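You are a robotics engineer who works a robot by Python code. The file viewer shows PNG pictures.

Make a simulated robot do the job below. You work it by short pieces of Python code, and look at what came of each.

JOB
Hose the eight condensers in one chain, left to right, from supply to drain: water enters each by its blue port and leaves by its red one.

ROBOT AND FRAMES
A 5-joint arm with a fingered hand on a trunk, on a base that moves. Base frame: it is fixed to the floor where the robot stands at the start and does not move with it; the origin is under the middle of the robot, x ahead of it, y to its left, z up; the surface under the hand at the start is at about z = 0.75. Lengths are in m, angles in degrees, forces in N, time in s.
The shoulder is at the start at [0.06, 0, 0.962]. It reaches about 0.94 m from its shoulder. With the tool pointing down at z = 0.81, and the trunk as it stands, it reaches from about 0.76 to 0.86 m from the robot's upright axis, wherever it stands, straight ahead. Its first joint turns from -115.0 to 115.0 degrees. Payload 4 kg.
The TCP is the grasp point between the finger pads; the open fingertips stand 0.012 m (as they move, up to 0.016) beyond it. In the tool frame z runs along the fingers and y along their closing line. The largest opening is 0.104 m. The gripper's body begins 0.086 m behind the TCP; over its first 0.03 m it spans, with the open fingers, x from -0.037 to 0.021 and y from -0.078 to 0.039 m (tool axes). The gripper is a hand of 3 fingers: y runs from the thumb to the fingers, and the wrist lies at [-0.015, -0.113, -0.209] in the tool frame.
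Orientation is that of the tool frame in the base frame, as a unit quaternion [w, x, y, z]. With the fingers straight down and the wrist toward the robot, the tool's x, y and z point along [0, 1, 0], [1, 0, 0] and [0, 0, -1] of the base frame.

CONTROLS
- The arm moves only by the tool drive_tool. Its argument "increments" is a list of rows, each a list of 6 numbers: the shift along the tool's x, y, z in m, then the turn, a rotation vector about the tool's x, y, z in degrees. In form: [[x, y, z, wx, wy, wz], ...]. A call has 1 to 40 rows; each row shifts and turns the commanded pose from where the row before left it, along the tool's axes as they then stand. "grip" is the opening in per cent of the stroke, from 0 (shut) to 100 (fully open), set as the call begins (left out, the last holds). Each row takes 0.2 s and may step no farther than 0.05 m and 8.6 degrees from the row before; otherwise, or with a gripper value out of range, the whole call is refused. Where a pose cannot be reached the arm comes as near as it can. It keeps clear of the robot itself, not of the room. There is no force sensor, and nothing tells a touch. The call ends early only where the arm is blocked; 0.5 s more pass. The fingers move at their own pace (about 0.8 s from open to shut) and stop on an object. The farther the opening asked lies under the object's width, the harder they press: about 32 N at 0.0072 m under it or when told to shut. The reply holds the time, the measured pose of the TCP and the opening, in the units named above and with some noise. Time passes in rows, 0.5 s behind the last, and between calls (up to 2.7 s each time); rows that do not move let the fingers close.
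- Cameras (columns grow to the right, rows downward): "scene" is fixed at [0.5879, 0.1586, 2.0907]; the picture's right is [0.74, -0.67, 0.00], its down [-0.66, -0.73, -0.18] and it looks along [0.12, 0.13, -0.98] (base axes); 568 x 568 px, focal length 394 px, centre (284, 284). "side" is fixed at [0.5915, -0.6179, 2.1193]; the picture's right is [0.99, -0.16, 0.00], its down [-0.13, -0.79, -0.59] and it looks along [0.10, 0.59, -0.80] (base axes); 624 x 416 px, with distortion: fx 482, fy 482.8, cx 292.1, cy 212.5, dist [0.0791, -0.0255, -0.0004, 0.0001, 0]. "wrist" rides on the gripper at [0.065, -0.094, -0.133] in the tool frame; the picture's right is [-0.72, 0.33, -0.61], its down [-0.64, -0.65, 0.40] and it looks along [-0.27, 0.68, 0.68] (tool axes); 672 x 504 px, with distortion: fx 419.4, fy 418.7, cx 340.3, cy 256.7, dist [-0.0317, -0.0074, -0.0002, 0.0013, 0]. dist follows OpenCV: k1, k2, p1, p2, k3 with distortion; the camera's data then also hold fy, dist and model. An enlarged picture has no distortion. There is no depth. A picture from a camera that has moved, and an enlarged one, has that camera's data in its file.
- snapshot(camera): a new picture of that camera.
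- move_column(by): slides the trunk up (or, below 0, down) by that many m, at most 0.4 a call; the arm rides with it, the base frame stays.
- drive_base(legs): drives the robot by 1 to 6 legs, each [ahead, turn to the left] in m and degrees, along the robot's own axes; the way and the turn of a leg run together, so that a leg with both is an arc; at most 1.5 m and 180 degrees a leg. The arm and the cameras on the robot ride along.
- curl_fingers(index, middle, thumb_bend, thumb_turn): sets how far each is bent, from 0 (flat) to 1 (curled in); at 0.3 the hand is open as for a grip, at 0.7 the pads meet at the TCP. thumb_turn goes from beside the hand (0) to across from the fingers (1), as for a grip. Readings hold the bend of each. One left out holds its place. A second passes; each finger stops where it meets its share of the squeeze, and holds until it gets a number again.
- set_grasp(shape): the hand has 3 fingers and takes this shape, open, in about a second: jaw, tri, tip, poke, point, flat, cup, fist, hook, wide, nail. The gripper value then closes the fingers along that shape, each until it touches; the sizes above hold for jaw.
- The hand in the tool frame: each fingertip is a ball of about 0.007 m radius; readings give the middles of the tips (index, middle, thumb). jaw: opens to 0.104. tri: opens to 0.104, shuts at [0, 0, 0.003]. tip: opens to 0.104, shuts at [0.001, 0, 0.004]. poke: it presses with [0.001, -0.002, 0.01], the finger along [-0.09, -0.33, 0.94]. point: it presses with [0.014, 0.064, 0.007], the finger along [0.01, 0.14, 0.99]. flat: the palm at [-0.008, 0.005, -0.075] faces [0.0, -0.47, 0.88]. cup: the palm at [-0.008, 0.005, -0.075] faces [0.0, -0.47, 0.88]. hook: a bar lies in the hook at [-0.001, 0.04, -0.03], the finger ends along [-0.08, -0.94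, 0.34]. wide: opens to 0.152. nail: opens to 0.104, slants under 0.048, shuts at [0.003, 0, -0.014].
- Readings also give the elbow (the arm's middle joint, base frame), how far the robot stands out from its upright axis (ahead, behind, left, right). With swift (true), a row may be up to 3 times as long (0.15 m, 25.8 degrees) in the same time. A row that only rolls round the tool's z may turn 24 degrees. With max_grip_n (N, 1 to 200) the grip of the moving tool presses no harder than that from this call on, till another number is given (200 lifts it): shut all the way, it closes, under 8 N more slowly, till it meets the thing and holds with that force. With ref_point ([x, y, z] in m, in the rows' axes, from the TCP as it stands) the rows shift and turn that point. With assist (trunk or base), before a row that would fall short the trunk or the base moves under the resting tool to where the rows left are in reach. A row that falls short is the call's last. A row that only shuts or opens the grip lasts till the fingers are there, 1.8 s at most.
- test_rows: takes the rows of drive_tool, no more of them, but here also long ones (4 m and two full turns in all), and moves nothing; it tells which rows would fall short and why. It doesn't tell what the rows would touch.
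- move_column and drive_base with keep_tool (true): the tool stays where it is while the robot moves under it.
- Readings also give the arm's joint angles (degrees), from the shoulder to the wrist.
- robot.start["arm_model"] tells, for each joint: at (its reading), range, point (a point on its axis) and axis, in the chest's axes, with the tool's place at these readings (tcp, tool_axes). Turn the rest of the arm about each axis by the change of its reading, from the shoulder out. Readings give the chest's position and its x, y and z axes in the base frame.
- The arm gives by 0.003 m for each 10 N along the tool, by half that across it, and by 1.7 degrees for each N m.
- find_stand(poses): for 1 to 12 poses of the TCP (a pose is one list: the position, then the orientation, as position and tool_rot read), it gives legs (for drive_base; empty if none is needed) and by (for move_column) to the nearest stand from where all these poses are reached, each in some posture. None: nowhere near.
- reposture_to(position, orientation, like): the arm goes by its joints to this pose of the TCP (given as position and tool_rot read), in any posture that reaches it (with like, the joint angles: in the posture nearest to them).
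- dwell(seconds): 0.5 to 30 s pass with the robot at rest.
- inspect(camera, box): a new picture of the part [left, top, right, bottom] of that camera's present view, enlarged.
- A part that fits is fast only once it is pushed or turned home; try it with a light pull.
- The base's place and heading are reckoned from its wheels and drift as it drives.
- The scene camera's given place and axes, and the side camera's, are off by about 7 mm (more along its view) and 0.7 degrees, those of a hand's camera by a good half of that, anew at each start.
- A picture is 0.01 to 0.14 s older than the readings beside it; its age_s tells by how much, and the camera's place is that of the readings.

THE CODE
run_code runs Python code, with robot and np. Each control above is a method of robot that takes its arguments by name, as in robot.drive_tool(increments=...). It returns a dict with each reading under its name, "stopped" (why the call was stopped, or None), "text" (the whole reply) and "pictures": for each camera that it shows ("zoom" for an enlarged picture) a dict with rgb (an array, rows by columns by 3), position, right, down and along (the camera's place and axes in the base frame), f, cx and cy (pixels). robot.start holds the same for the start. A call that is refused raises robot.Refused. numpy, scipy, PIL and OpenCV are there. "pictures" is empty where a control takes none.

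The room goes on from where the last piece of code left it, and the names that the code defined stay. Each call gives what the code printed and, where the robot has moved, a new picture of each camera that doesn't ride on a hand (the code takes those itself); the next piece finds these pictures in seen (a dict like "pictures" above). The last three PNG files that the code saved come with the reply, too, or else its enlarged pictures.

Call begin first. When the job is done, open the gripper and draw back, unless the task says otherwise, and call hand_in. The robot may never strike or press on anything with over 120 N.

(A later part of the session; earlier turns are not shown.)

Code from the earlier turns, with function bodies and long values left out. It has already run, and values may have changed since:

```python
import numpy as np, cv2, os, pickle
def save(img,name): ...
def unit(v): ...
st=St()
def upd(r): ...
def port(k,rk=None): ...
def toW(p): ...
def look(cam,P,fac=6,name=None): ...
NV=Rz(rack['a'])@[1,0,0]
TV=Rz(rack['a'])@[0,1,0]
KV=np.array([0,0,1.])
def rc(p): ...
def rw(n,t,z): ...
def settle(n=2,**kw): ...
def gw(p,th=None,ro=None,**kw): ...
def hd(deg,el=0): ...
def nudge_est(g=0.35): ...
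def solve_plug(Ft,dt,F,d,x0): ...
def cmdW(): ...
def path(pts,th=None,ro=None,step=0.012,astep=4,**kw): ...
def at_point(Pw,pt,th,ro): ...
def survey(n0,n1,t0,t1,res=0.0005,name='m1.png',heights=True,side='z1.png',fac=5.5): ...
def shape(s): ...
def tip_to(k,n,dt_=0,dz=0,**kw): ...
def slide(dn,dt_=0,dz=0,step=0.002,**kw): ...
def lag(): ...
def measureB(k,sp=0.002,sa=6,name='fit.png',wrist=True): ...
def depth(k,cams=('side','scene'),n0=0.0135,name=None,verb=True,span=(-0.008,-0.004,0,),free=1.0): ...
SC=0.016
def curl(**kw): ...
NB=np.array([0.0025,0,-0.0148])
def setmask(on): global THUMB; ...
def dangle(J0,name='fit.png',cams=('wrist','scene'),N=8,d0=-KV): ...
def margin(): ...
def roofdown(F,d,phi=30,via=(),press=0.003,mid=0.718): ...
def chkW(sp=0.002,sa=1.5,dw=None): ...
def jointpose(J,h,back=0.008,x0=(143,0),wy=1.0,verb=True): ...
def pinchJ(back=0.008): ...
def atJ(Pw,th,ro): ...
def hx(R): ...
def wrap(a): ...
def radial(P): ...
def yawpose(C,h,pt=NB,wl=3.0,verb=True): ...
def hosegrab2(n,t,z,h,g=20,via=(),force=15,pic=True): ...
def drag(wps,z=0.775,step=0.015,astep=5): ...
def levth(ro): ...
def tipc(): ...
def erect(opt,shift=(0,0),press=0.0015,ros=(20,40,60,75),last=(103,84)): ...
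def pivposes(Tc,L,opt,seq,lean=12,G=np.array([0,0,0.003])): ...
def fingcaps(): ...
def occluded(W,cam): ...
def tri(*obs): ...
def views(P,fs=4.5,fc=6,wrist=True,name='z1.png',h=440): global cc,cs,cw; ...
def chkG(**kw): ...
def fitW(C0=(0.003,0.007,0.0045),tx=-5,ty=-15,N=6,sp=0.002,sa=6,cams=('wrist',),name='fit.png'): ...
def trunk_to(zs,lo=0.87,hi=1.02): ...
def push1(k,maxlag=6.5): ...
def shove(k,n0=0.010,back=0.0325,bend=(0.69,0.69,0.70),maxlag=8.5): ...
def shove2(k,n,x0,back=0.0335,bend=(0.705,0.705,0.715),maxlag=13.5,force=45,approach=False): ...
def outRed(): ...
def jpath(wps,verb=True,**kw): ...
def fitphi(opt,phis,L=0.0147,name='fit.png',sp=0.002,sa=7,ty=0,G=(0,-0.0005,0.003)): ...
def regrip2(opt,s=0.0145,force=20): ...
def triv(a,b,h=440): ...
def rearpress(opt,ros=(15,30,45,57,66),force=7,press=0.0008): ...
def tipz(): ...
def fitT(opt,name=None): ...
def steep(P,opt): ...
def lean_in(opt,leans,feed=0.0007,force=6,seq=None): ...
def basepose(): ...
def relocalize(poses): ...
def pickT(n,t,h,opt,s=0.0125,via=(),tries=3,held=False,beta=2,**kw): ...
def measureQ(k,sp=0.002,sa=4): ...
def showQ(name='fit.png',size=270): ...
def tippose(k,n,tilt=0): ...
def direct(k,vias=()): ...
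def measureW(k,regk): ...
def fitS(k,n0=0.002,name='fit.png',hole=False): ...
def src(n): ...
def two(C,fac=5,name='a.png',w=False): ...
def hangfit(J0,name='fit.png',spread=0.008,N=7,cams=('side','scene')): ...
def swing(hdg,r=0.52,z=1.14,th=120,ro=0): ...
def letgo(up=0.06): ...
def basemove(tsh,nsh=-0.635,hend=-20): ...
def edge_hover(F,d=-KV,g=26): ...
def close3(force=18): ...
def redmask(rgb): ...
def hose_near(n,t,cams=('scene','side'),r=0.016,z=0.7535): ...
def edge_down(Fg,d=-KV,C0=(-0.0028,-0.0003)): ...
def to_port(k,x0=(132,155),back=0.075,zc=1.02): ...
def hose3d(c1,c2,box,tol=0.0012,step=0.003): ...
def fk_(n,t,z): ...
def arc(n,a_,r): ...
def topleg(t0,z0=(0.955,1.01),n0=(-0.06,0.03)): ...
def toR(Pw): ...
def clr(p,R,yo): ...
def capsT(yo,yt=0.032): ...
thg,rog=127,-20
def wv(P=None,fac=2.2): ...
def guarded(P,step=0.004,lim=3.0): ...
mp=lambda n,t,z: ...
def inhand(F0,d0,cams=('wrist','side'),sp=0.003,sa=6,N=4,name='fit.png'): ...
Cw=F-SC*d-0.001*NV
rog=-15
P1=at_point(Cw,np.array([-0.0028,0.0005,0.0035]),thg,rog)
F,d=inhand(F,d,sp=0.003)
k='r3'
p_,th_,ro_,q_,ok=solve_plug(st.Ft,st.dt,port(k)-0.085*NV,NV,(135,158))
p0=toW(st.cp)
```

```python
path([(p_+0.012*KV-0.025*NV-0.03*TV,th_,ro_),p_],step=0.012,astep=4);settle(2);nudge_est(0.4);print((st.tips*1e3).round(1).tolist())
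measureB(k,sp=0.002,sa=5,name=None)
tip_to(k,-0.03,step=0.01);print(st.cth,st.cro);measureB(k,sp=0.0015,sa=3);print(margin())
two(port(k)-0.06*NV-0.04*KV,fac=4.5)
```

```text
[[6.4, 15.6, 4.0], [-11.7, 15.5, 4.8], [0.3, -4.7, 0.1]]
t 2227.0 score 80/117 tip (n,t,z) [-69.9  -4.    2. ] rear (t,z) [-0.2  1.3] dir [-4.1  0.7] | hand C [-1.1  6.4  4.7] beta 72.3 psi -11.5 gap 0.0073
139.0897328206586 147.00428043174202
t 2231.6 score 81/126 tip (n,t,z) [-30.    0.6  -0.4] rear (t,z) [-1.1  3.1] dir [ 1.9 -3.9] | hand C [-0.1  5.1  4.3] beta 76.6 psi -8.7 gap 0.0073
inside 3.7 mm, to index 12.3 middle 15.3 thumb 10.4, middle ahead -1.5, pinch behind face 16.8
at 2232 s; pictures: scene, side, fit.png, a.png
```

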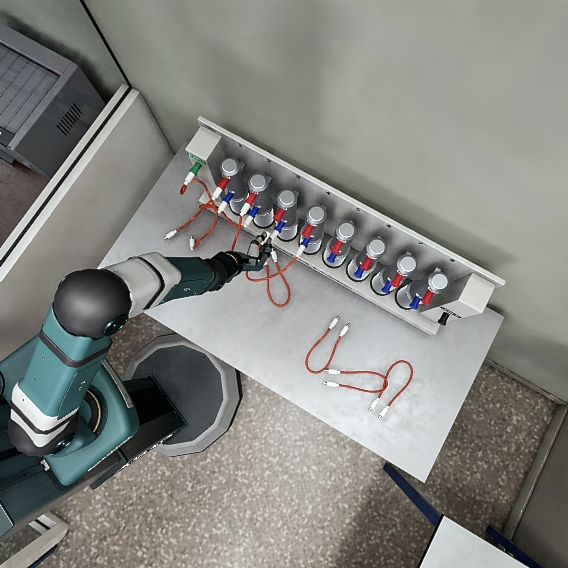

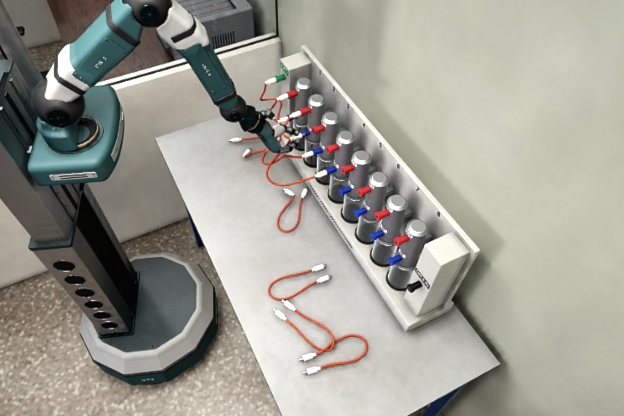

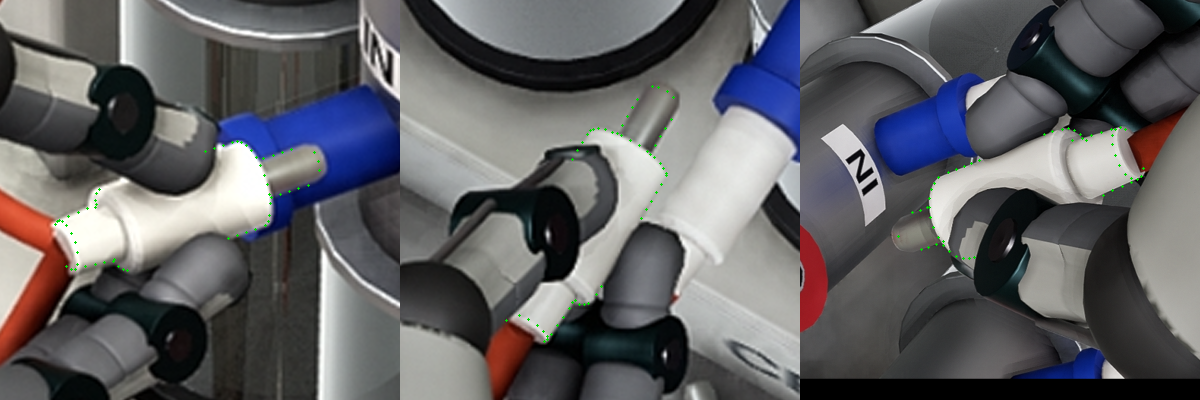

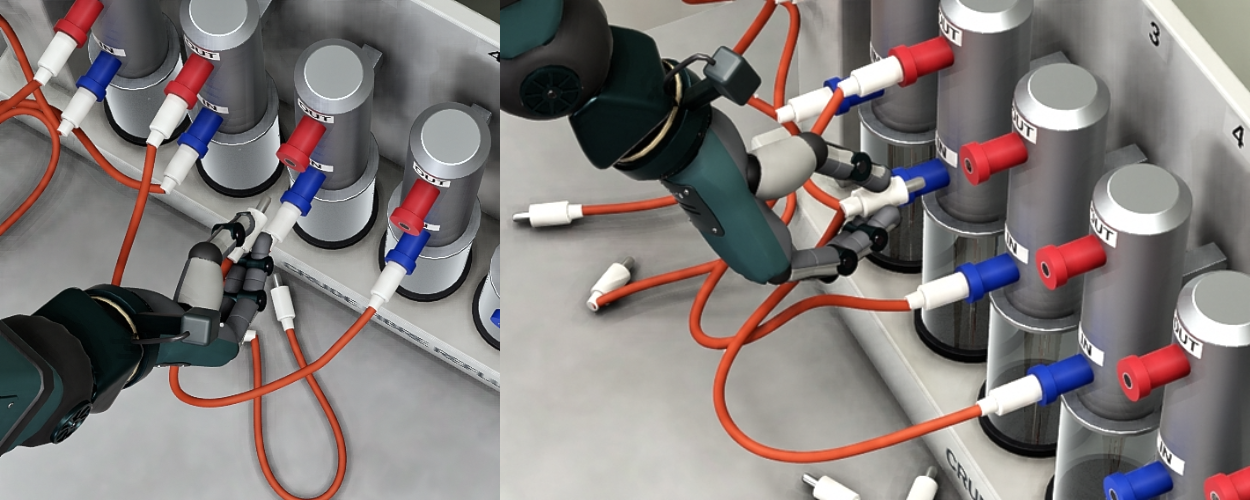

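```python
n=push1(k);print(n,(st.tips*1e3).round(1).tolist())
```

```text
t 2232.8 score 90/129 tip (n,t,z) [-4.4  0.1 -0.1] rear (t,z) [ 0.2 -1.6] dir [-0.1  1.6] | hand C [-0.7  5.9  4.1] beta 75.2 psi -10.2 gap 0.0073
t 2237.7 score 63/110 tip (n,t,z) [ 3.8 -0.3  1.3] rear (t,z) [ 1.1 -5.1] dir [-1.6  7.2] | hand C [-1.8  7.4  3. ] beta 69.4 psi -14.7 gap 0.0071
   lag [-0.3 -1.2  0.2] [-0.1  0.   0.5]
   4.9 [-3.5 -1.7  0.5]   4.5 [-5.1 -1.5 -0.5]   7.5 [-5.  -1.2  0.9]   7.5 [-8.5 -0.5  1.4]
  depth r3 score 51 tip (n,t,z) [ 7.6  0.6 -0.5] rear (t,z) [ 0.9 -5.7] dir [-0.3  5.8] lag [-8.5 -0.5  1.4] [-0.8  0.1  0.4]
0.007532653922608277 [[6.3, 17.2, 3.1], [-9.7, 18.7, 5.5], [-2.6, -2.7, -0.6]]
at 2242 s; pictures: scene, side, fit.png
```

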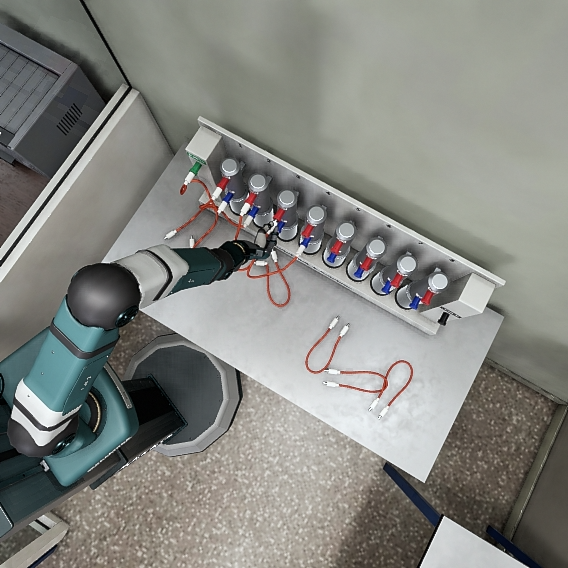

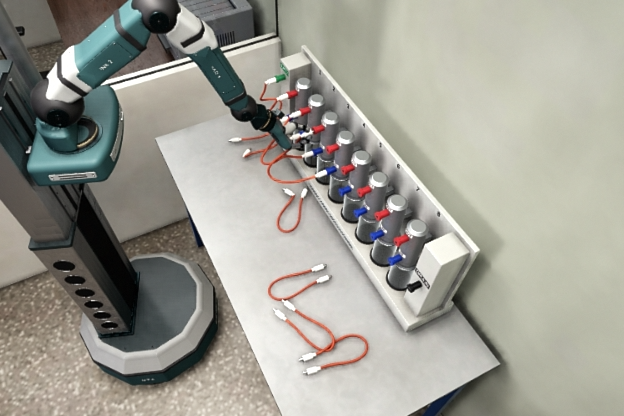

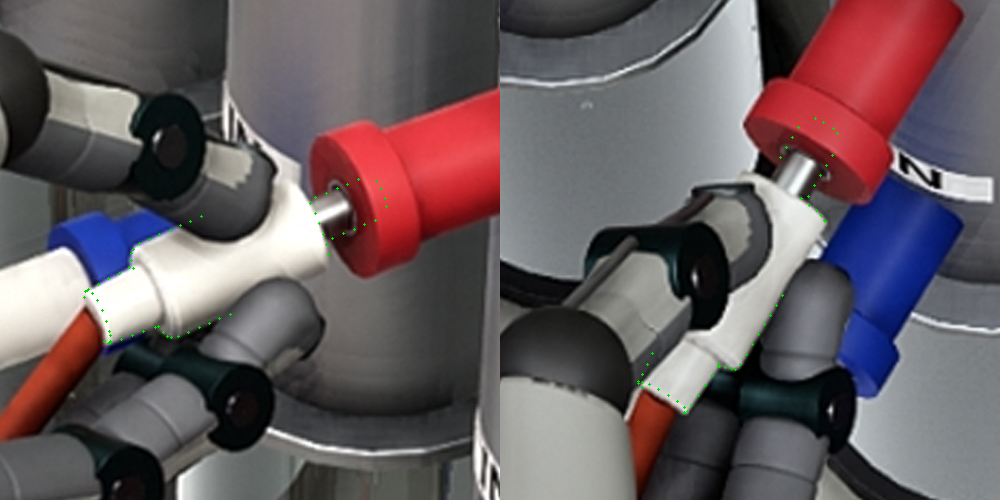

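```python
def straighten(k,n,tries=4,goal=0.009):
    for i in range(tries):
        n=depth(k,n0=n,span=(0,),verb=True,free=2.0);e=st.F-0.015*st.d-port(k);e2=np.array([e@TV,e[2]])
        if n>goal and np.linalg.norm(e2)<0.0015: break
        slide(0,*(-np.clip(e2,-0.003,0.003)*1.1),step=0.003);slide(0.003,step=0.003);l=lag()[0]
        if l[0]<-6: slide(l[0]*1e-3*0.6,step=0.004)
    n=depth(k,n0=n,span=(0,),name='fit.png',free=2.0);l=lag()[0];slide(min(0,l[0]*1e-3*0.8),step=0.004);return n
n=straighten(k,n,tries=3);print((st.tips*1e3).round(1).tolist())
```

```text
depth r3 score 64 tip (n,t,z) [ 7.5  0.2 -0.5] rear (t,z) [ 0.8 -5. ] dir [-0.6  5.1] lag [-1.6 -0.6  1.1] [-0.6  0.1  0.4]
  depth r3 score 62 tip (n,t,z) [ 7.9  0.2 -0.1] rear (t,z) [-0.2 -3.6] dir [0.5 3.9] lag [-2.7 -0.9 -1.1] [-0.7 -0.3  0.3]
  depth r3 score 66 tip (n,t,z) [ 9.7  0.2 -0.1] rear (t,z) [-1.6 -1.6] dir [2.  1.7] lag [-4.5 -1.6 -2.5] [-1.  -0.3  0.4]
  depth r3 score 65 tip (n,t,z) [ 9.8  0.4 -0. ] rear (t,z) [-1.5 -1.7] dir [2.2 1.9] lag [-4.5 -1.6 -2.5] [-1.  -0.3  0.4]
[[5.7, 18.1, 2.9], [-9.7, 18.7, 5.5], [-2.1, -2.5, -1.3]]
at 2245 s; pictures: scene, side, fit.png
```

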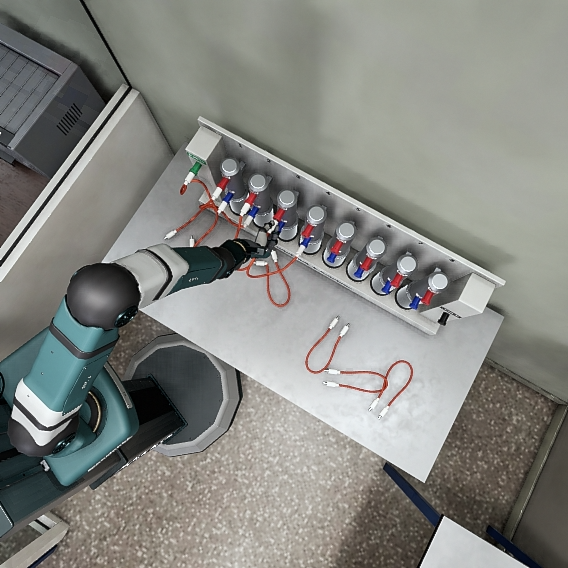

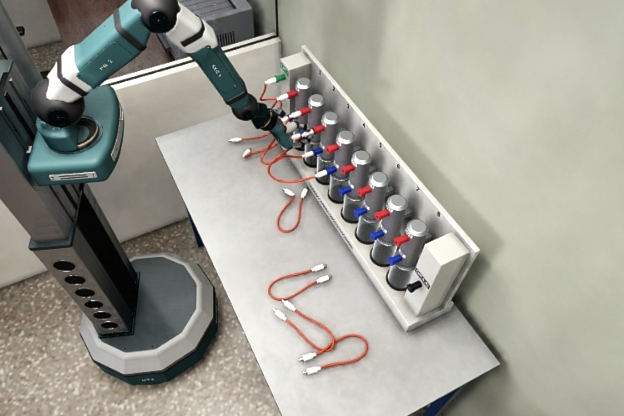

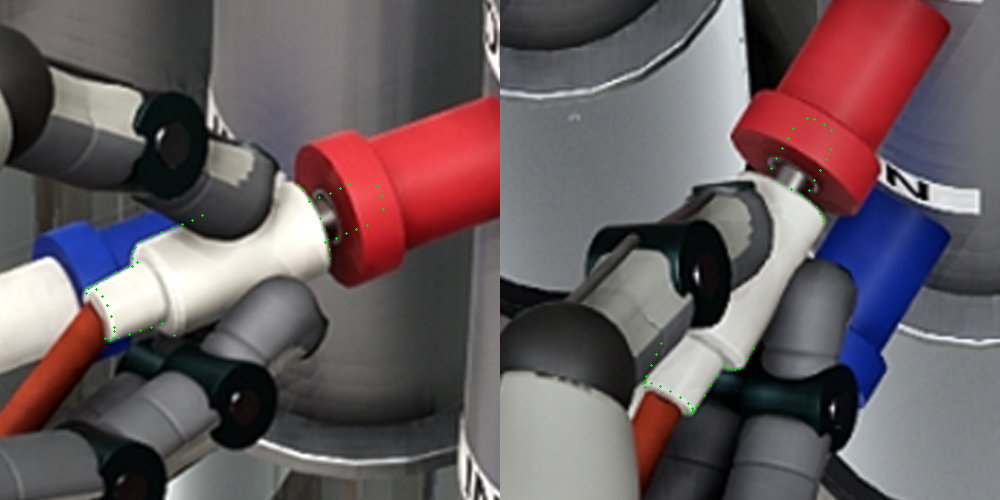

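```python
curl(index=0.58,middle=0.58,thumb_bend=0.59)
n=depth(k,n0=n,span=(0,),verb=True)
n=shove2(k,n,(st.cth,st.cro));print(n)
```

```text
curl {'index': 0.58, 'middle': 0.58, 'thumb_bend': 0.59} [0.57, 0.57, 0.57, 1.0] [[5.5, 24.3, 3.5], [-9.6, 24.0, 5.4], [-6.3, -21.8, 2.4]] gap 0.033 None
  depth r3 score 143 tip (n,t,z) [ 9.9  0.2 -0. ] rear (t,z) [-0.7  1.4] dir [ 0.9 -1.6] lag [ 2.3 -1.8 -1.6] [-0.3  0.1  0.3]
   curl {'index': 0.705, 'middle': 0.705, 'thumb_bend': 0.715} [0.65, 0.69, 0.7, 1.0] [[6.8, 10.0, 5.4], [-10.4, 8.0, 3.9], [-2.3, -6.4, 2.0]] gap 0.0035 None
   lag [ 2.4 -0.2 -0.4] [ 0.6  0.5 -0.1]
   9.8 [-1.5  0.5  0.5]   9.8 [-4.7 -0.2 -0.7]   10.1 [-6.5  0.6 -0.1]   11.5 [-7.   0.   0.2]   13.9 [-4.1 -2.2 -0.9]   13.8 [-4.9 -1.6 -1.3]   13.8 [-7.2 -2.1 -2.2][[7.9, 3.6, 4.1], [-11.8, 7.3, 4.6], [9.0, -3.5, 1.2]]
   curl {'index': 0.56, 'middle': 0.56, 'thumb_bend': 0.56} [0.56, 0.57, 0.54, 0.99] [[5.8, 26.1, 4.7], [-10.9, 24.0, 4.2], [2.6, -26.8, 3.6]] gap 0.0379 None
  depth r3 score 129 tip (n,t,z) [13.7 -0.2  0.1] rear (t,z) [0.9 1.3] dir [-1.2 -1.4] lag [ 2.   0.3 -0.4] [-0.4 -0.2 -0. ]
0.013702749715926426
at 2257 s; pictures: scene, side, fit2.png, fit.png
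```

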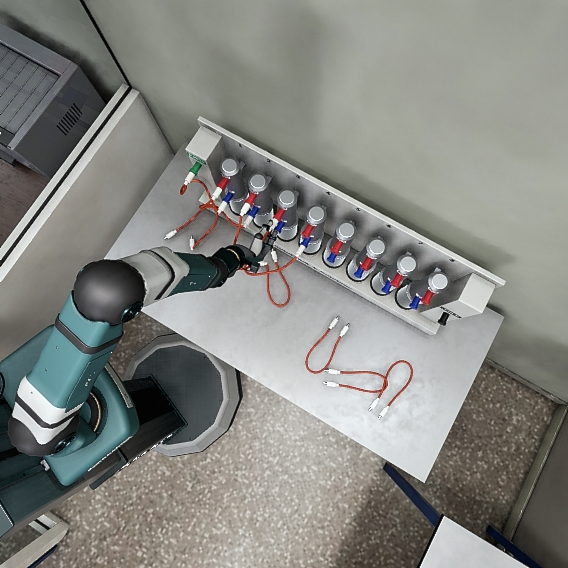

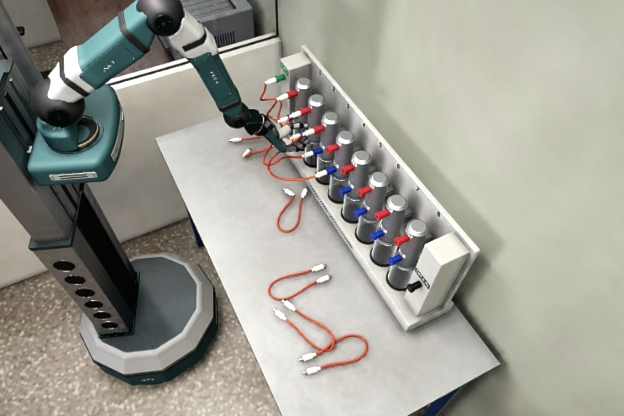

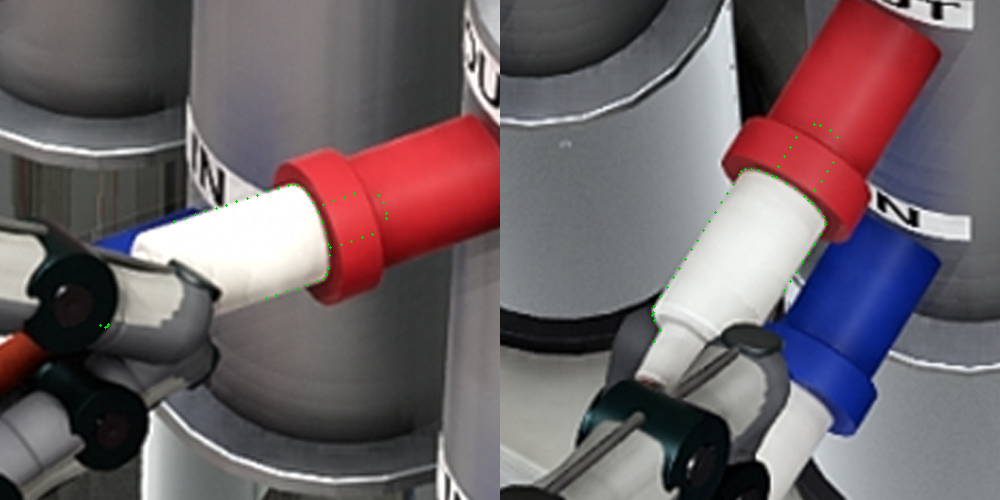

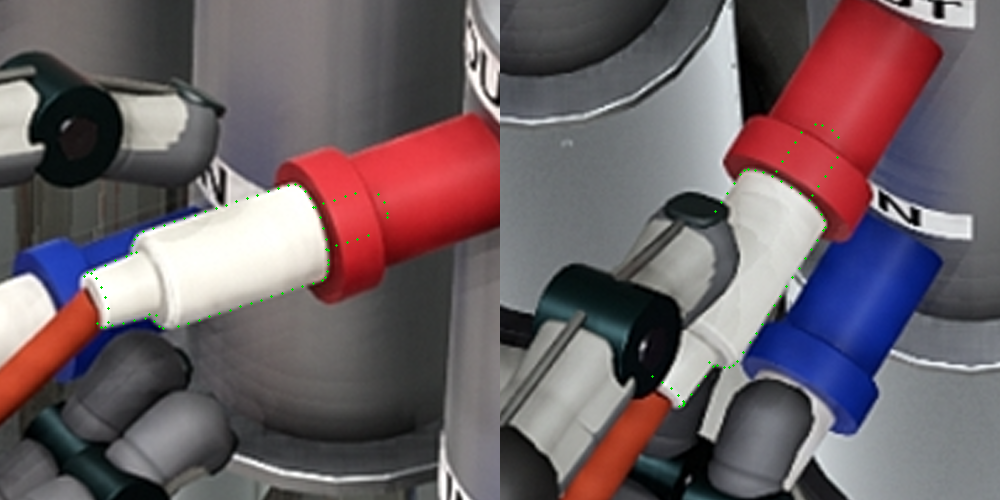

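```python
def outUp():
    p0=toW(st.cp);m0=st.margin;st.margin=-0.02
    try: path([p0-0.02*NV-0.006*TV,p0-0.05*NV-0.03*TV+0.015*KV,p0-0.11*NV-0.06*TV+0.06*KV],step=0.012)
    finally: st.margin=m0
outUp();st.occ=False
path([(rw(-0.22,-0.52,1.12),140,80),(rw(-0.22,-0.66,1.08),125,0)],step=0.03,astep=8,grip=30,max_grip_n=15)
for kk in ('r3','b4'): depth(kk,span=(0,))
survey(-0.44,0.04,-0.95,0.2,res=0.001,side=None)
```

```text
depth r3 score 154 tip (n,t,z) [13.7 -0.2  0.1] rear (t,z) [0.6 0.8] dir [-0.8 -0.7] lag [-0.  -0.5  1. ] [ 0.2 -0.2 -0.3]
  depth b4 score 128 tip (n,t,z) [14.  -0.5  0.4] rear (t,z) [ 1.8 -1.2] dir [-2.5  1.8] lag [-0.  -0.5  1. ] [ 0.2 -0.2 -0.3]
at 2265 s; pictures: scene, side, m1.png
```

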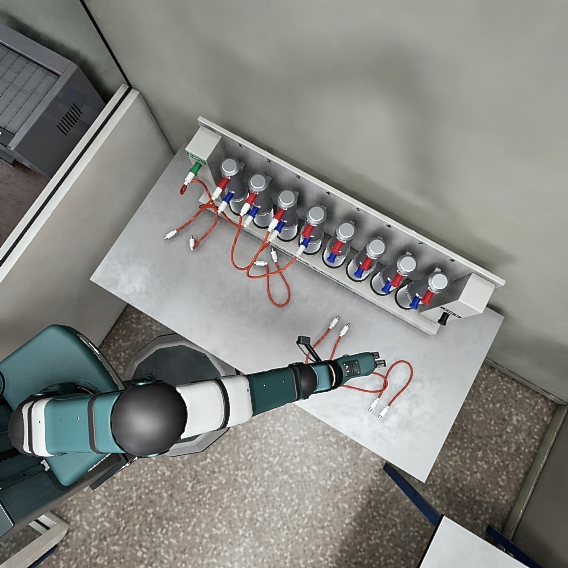

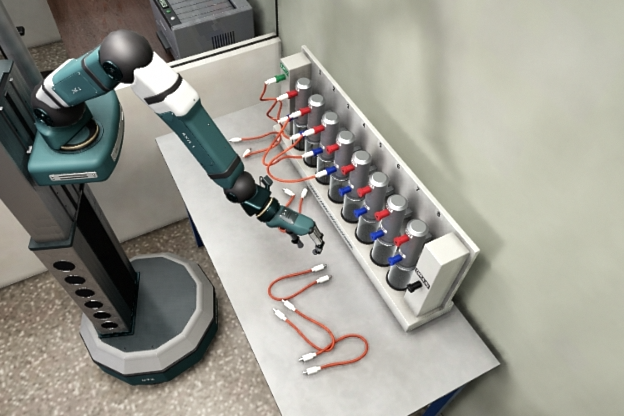

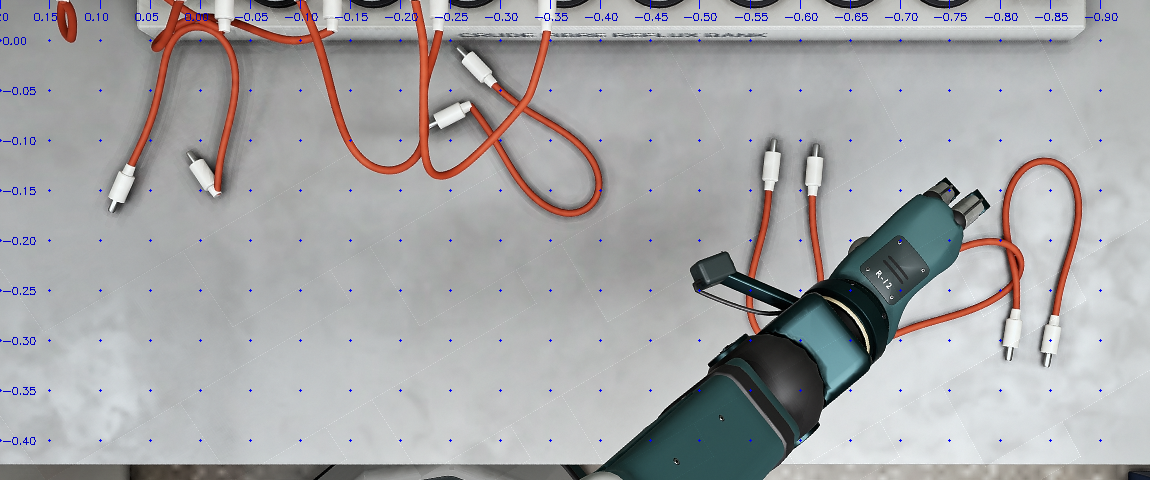

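```python
TIP=np.array([0.002,-0.001,0.003])
def tow(pts,via=(),z=0.7585,up=0.06,step=0.014):
    shape('poke');P=[at_point(rw(n,t,z),TIP,143,0) for n,t in pts]
    path(list(via)+[(P[0]+up*KV,143,0),P[0]+0.012*KV],step=0.025,astep=7);settle(1);nudge_est(0.4);l0=lag()[0][2]
    gw(P[0],step=0.005,verb=False);l=lag()[0][2]-l0;print('lag',l0,l)
    if l>3.5: gw(P[0]+up*KV,step=0.012);raise ValueError('landed on something')
    dz=max(0,l-0.5)*1e-3
    path([p+dz*KV for p in P[1:]],step=step);print('end lag',lag()[0])
    v=unit(P[-1]-P[-2]);path([P[-1]-0.006*v+0.004*KV,P[-1]-0.008*v+up*KV],step=0.012)
tow([(-0.142,-0.366),(-0.165,-0.385),(-0.21,-0.395),(-0.26,-0.37),(-0.30,-0.30),(-0.31,-0.22),(-0.29,-0.13),(-0.265,-0.06)],via=[(rw(-0.24,-0.48,0.9),143,0),(rw(-0.19,-0.39,0.80),143,0)],up=0.035)
path([(rw(-0.27,0.06,0.9),143,0)],step=0.03)
survey(-0.44,-0.08,-0.45,0.0,side=None,res=0.0006)
```

```text
lag -0.7 1.1
end lag [ 2.8 -0.5  2. ]
at 2283 s; pictures: scene, side, m1.png
```

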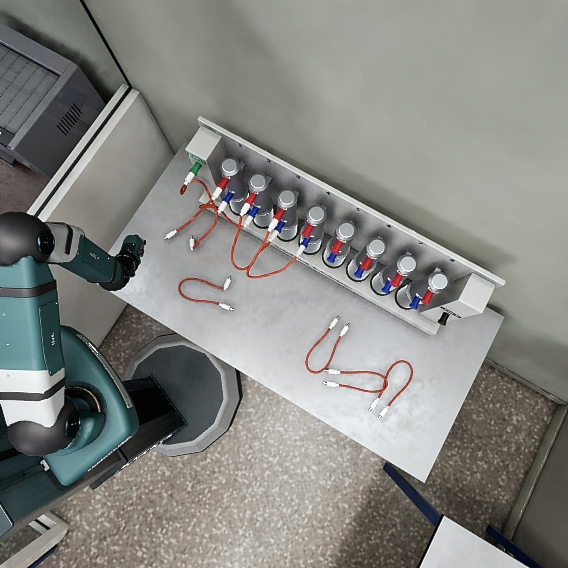

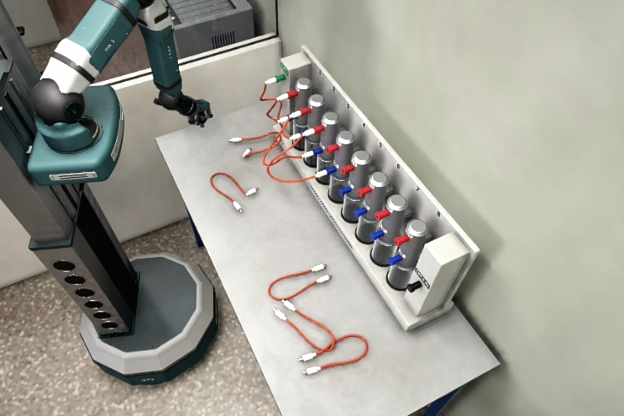

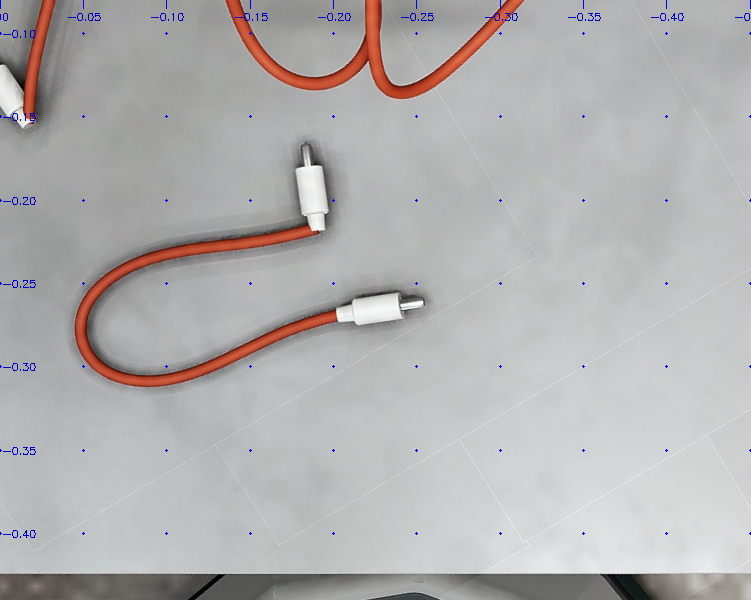

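```python
def station(tsh,tl):
    swing(10);basemove(tsh);swing(-25)
    relocalize([(-0.19,t,1.03,127) for t in tl]);basepose()
path([(rw(-0.2,0.06,1.0),135,0),(rw(-0.17,0.04,1.16),120,0)],step=0.03,astep=7)
def swing(hdg,r=0.52,z=1.16,th=120,ro=0):
    c,h,s=basepose();S=rw(*s);P=toW(st.cp);h0=radial(P);hs=np.linspace(h0,h0+wrap(hdg-h0),max(2,int(abs(wrap(hdg-h0))/15)+1))[1:]
    pts=[]
    for x in hs:
        Q=S+r*hd(x);Q[2]=z;pts.append((Q,th,ro))
    path(pts,step=0.04,astep=7)
station(-0.252,(-0.50,-0.62,-0.46))
two(rw(-0.3,-0.3,0.76),fac=3)
```

```text
chest [-0.698  -0.1395  1.3196] heading -20.7 shoulder [-0.6418 -0.1606  1.3196]
chest [-0.6977 -0.139   1.3196] heading -20.7 shoulder [-0.6416 -0.1602  1.3196]
chest [-0.6977 -0.139   1.3196] heading -20.7 shoulder [-0.6416 -0.1602  1.3196]
chest [-0.6976 -0.1393  1.3196] heading -20.7 shoulder [-0.6415 -0.1604  1.3196]
chest [-0.6975 -0.1392  1.3196] heading -84.7 shoulder [-0.692  -0.1989  1.3196]
chest [-0.6901 -0.2296  1.3206] heading -20.0 shoulder [-0.6337 -0.2501  1.3206]
chest [-0.6901 -0.2296  1.3206] heading -20.0 shoulder [-0.6337 -0.2501  1.3206]
holes ['b5', 'r5', 'b6', 'r6', 'b7', 'r7']
T [0.0027 0.0014 0.0008 0.1878] cost 0.6 views 1 tcp shift mm [ 1. -1.  1.] base [-0.6891 -0.2306  1.3216]
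holes ['b6', 'b7', 'r7', 'b8', 'r8']
T [0.0024 0.001  0.0007 0.2182] cost 1.5 views 2 tcp shift mm [-0.3 -0.  -0.1] base [-0.6898 -0.2306  1.3215]
holes ['b5', 'r5', 'b6', 'r6', 'b7']
T [0.0028 0.0009 0.0006 0.2306] cost 2.7 views 3 tcp shift mm [ 0.3 -0.  -0.1] base [-0.6895 -0.2308  1.3214]
chest [-0.6895 -0.2308  1.3214] heading -20.1 shoulder [-0.6331 -0.2514  1.3214]
at 2306 s; pictures: scene, side, a.png
```

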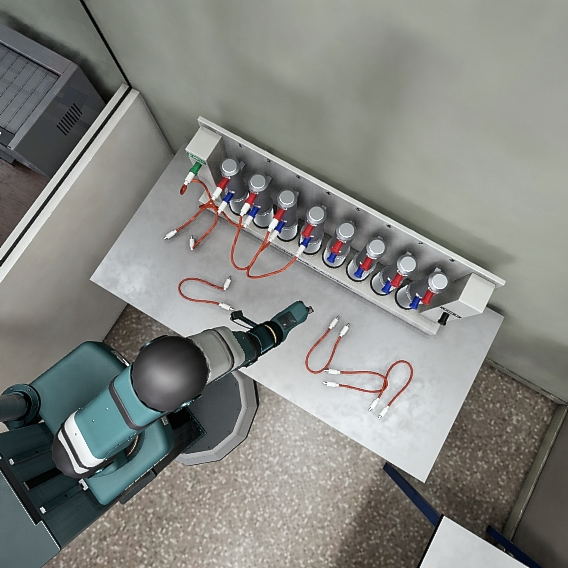

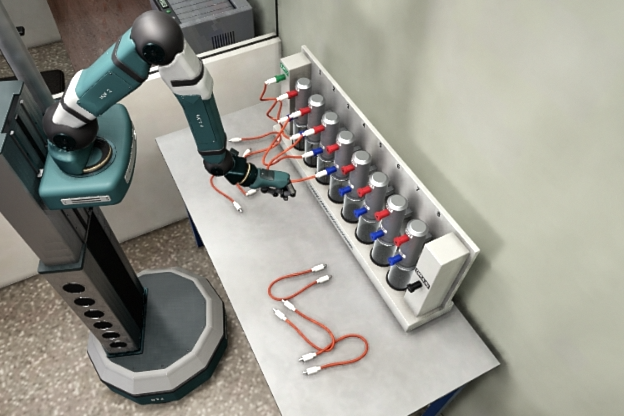

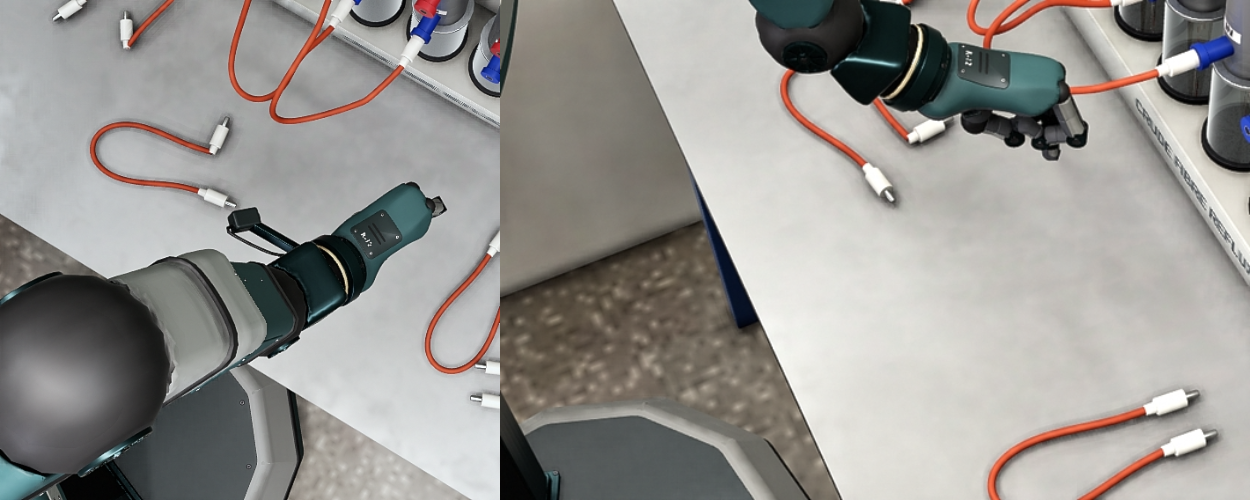

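```python
def edge_drag(pre,ts):
    """ts: t of the pinch at the end"""
    drag(list(pre)+[(-0.385,ts+0.035,41),(-0.42,ts+0.028,36),(-0.434,ts+0.03,35)],z=0.764,step=0.015)
    drag([(-0.404,ts,37)],z=0.760,step=0.008);upd(robot.dwell(seconds=4))
    p,R=cmdW();J0=p+R@NB-0.06*R[:,0];J0[2]=0.754
    F,d=hangfit(J0,spread=0.016,N=14);two(rw(-0.40,ts-0.01,0.76));return F,d
st.occ=False
n,t,h=hose_near(-0.291,-0.148)
ok=hosegrab2(n,t,0.7535,h,via=[(rw(-0.3,-0.36,0.95),140,0),(rw(-0.31,-0.2,0.85),143,0)],force=18);print(ok)
if ok: F,d=edge_drag([(-0.31,-0.22,95),(-0.335,-0.33,72),(-0.36,-0.43,52)],-0.535)
```

```text
scene [-0.2894 -0.1472] h 116 rel 9 width 6.7 len 31.8
   side [-0.2893 -0.1472] h 116 rel 9 width 7.7 len 31.8
rel 9 th 142 ro -13 x el -8 y el -0 hx 116 [-35.  88. 113. -59.] True (0.0049, 'hand[6, -32, -14]', 'table')
lag 0.4 [-0.1 -0.3  1.9]
gap 0.0 [[3.5, 2.9, -14.6], [-8.5, -2.4, -53.3], [1.8, -6.8, -14.4]]
False
at 2317 s; pictures: scene, side, w.png
```

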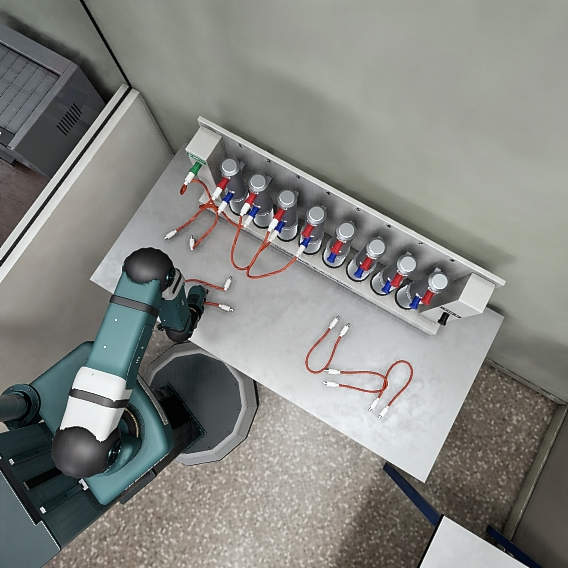

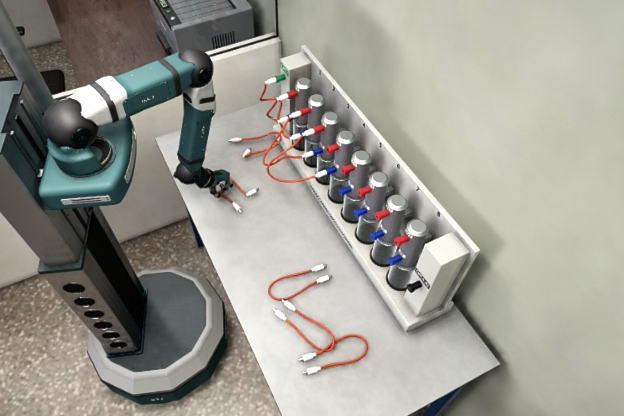

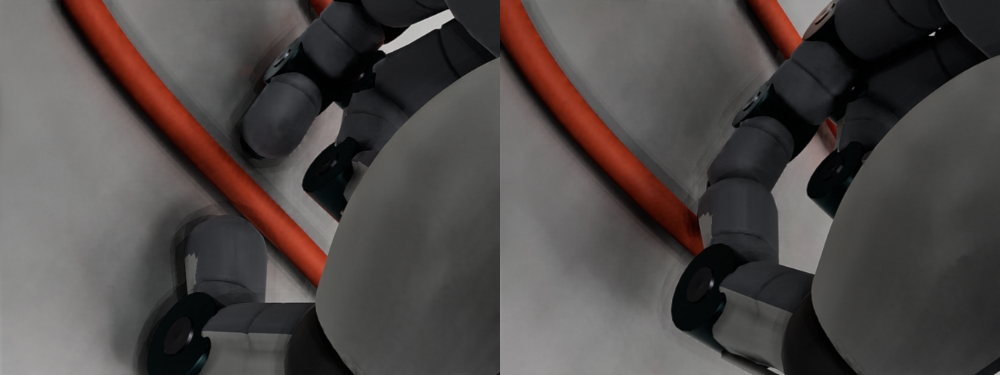

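```python
def hosegrab3(n,t,h,g=20,via=(),force=18,tries=3,z=0.7572,low=0.0012):
    for i in range(tries):
        C=rw(n,t,z);p,th,ro=yawpose(C,h,verb=i==0);shape('nail')
        path((list(via) if i==0 else [])+[(p+[0,0,0.04],th,ro),p+[0,0,0.022]],step=0.025,astep=7,grip=g,max_grip_n=7);settle(1);nudge_est(0.5)
        m0=st.margin;st.margin=-0.008
        try: l0=lag()[0][2];gw(p-[0,0,low+0.0007*i],step=0.005,verb=False);print('lag',l0,lag()[0])
        finally: st.margin=m0
        a=look('wrist',C,2.5)['rgb'];settle(3,grip=0,max_grip_n=7);slide(0,0,0.012,step=0.006);settle(2,grip=0,max_grip_n=force)
        b=look('wrist',C+[0,0,0.012],2.5)['rgb'];save(np.hstack([cv2.resize(x,(500,375)) for x in (a,b)]),'w.png');w=st.tips[0,1]-st.tips[2,1];print('width %.1f'%(w*1e3))
        if w>0.0142: return True
        slide(0,0,0.03,step=0.012,grip=g)
        try: n,t,h=hose_near(n,t,cams=('wrist',))
        except Exception as e: print('no view',e)
    return False
slide(0,0,0.03,step=0.012,grip=20)
print(hose_near(n,t,cams=('wrist','side')))
ok=hosegrab3(n,t,h,low=0.0016);print(ok)
if ok: F,d=edge_drag([(-0.31,-0.22,95),(-0.335,-0.33,72),(-0.36,-0.43,52)],-0.535)
```

```text
wrist [-0.294  -0.1496] h 117 rel 10 width 7.8 len 31.7
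   side [-0.2944 -0.1497] h 117 rel 10 width 7.4 len 31.7
(np.float64(-0.29397753935691573), np.float64(-0.14955321606247987), np.float64(116.93791102250114))
rel 9 th 142 ro -13 x el -8 y el -0 hx 116 [-35.  88. 113. -59.] True (0.0049, 'hand[6, -32, -14]', 'table')
lag 0.0 [ 0.2 -0.5  3.1]
width 16.8
True
score 84 F [-0.4614 -0.5689  0.7331] J [-0.4614 -0.5692  0.7706] (np.float64(83.1), np.float64(-89.5))
at 2337 s; pictures: scene, side, w.png, fit.png, a.png
```

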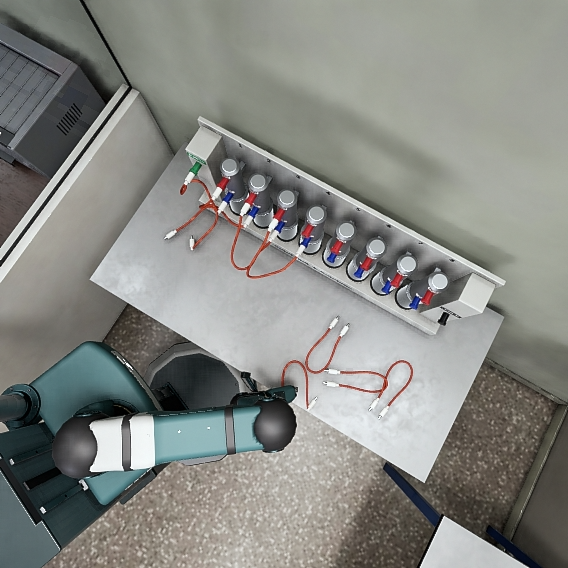

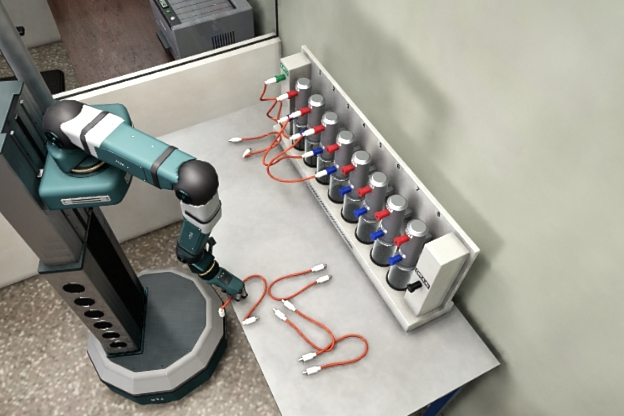

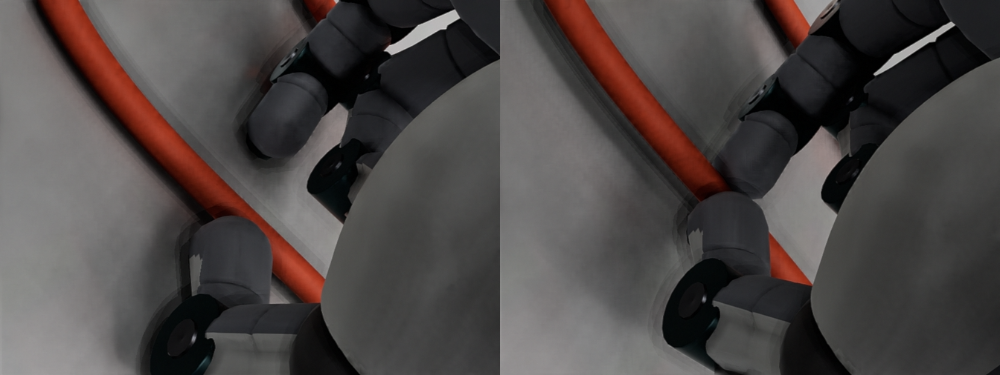

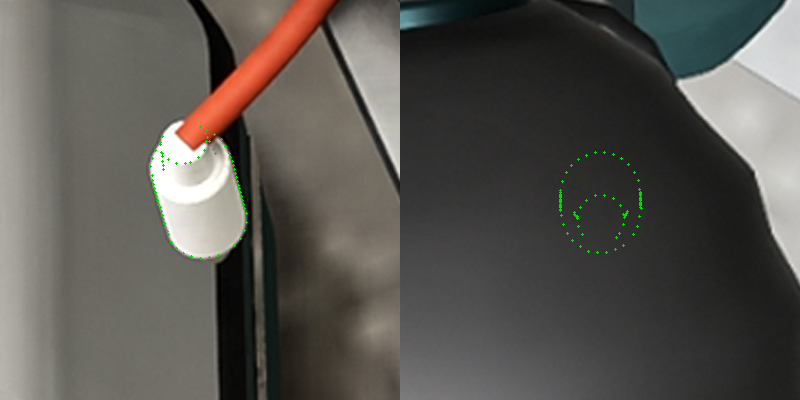

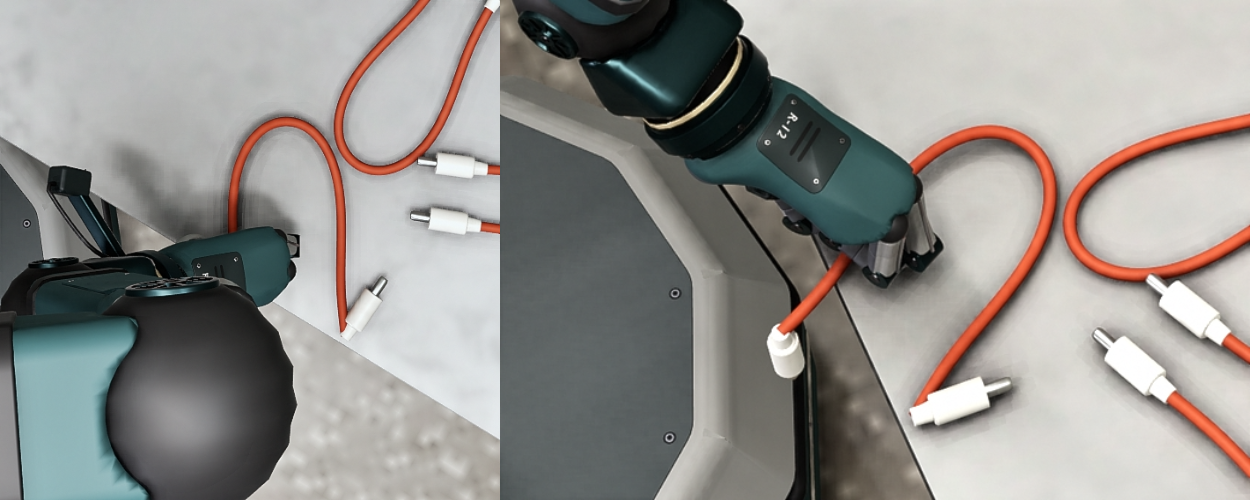

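```python
def edge_release(F,target=0.032):
    ov=-0.424-rc(F)[0];slide(ov-target,0,0,step=0.004)
    p,R=cmdW();z=(p+R@NB)[2];slide(0,0,0.7585-z,step=0.004);settle(2,grip=8,max_grip_n=7);settle(2,grip=20);upd(robot.dwell(seconds=1));slide(0,0,0.06,step=0.012)
    shape('jaw');n,t,_=rc(F);path([(rw(-0.36,t+0.10,0.84),143,0)],step=0.025,astep=7,grip=26,max_grip_n=18);upd(robot.dwell(seconds=1.5))
    st.occ=False;F,d=hangfit(rw(-0.424-target,t,0.754),spread=0.016,N=14);two(rw(-0.40,t,0.76));return F,d
F,d=edge_release(F)
```

```text
score 118 F [-0.4535 -0.5627  0.7178] J [-0.4537 -0.5627  0.7553] (np.float64(-11.3), np.float64(-89.6))
at 2347 s; pictures: scene, side, fit.png, a.png
```

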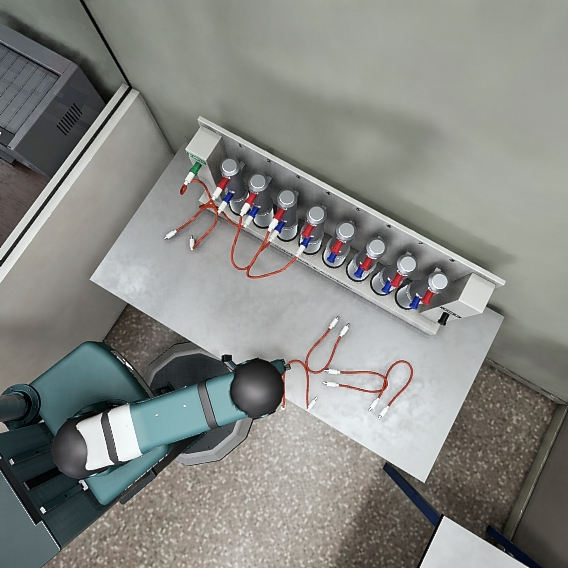

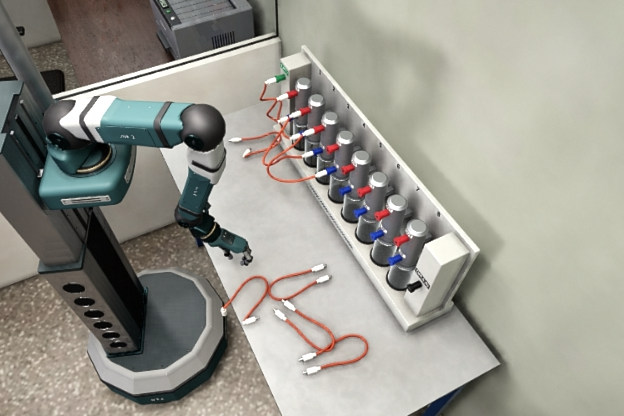

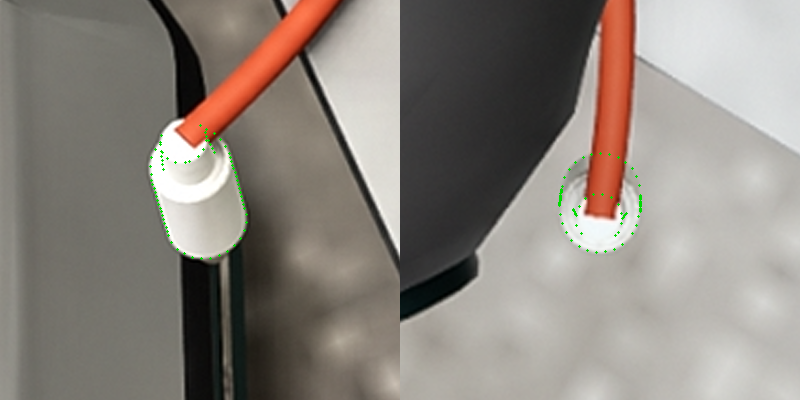

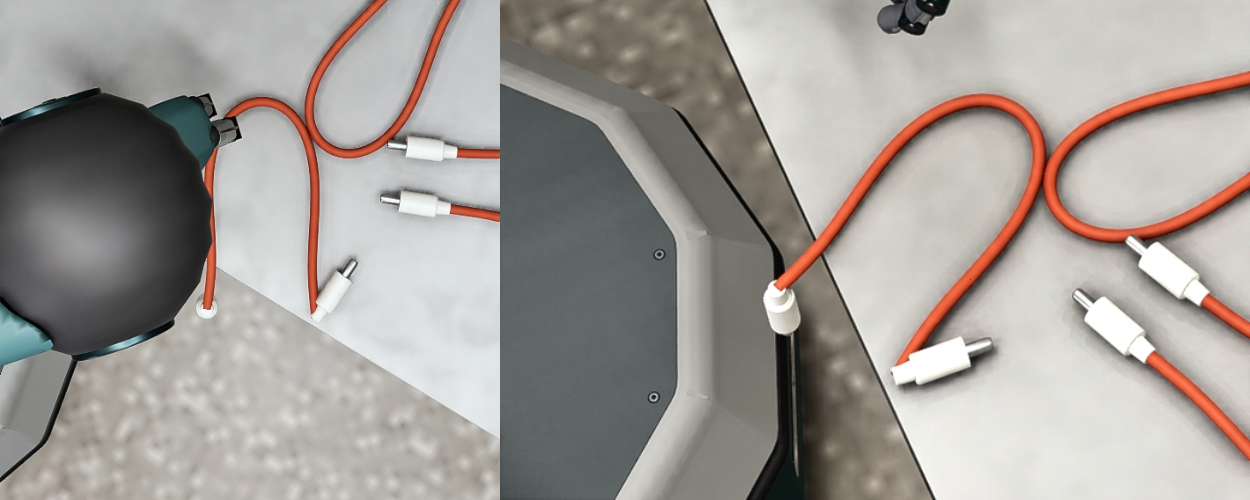

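```python
def edge_take(F):
    setmask(True);st.occ=False;Fg=edge_hover(F);edge_down(Fg);close3();st.occ=True;setmask(False)
    fitW(C0=(-0.0025,0.007,0.0035),tx=2,ty=-12,N=4);print(lag()[0])
edge_take(F)
```

```text
wrist score 55 diff [-1.1  0.   0.2] depth -0.1 (np.float64(131.2), np.float64(-89.9))
shift [-1.1 -0. ] [[5.3, 20.5, 3.6], [-10.4, 20.0, 4.0], [-0.4, -21.0, 2.9]]
lag [-1.2 -0.3  2.6] [-0.1 -0.8  2.6] [-0.1  0.   2.6]
  t 2353.4 score 39 C [-2.1 -0.   5.3] tilt x 0.4 y -0.8 tips [[6.5, 18.9, 4.1], [-10.9, 18.4, 4.1], [0.1, -19.5, 2.4]] gap 0.0254
   curl {'index': 0.66, 'middle': 0.66} [0.65, 0.66, 0.6, 1.0] [[6.7, 12.7, 4.0], [-11.1, 11.8, 4.5], [0.1, -19.5, 2.4]] gap 0.0193 None
   curl {'thumb_bend': 0.73} [0.6, 0.61, 0.71, 1.0] [[7.9, 17.5, 5.9], [-11.0, 16.9, 7.2], [1.6, -3.2, 2.1]] gap 0.0068 None
score 24 C [-2.1  8.9  3.7] tilt x 4.3 y -11.2 tip [-0.4504 -0.5644  0.7042] [[7.9, 17.5, 5.9], [-11.0, 16.9, 7.2], [1.6, -3.2, 2.1]]
   inside 7.0 mm, to index 13.3 middle 12.4 thumb 12.7, middle ahead 0.1, pinch behind face 14.9
[ 0.1 -0.4  2.5]
at 2356 s; pictures: scene, side, fit2.png, fit.png
```

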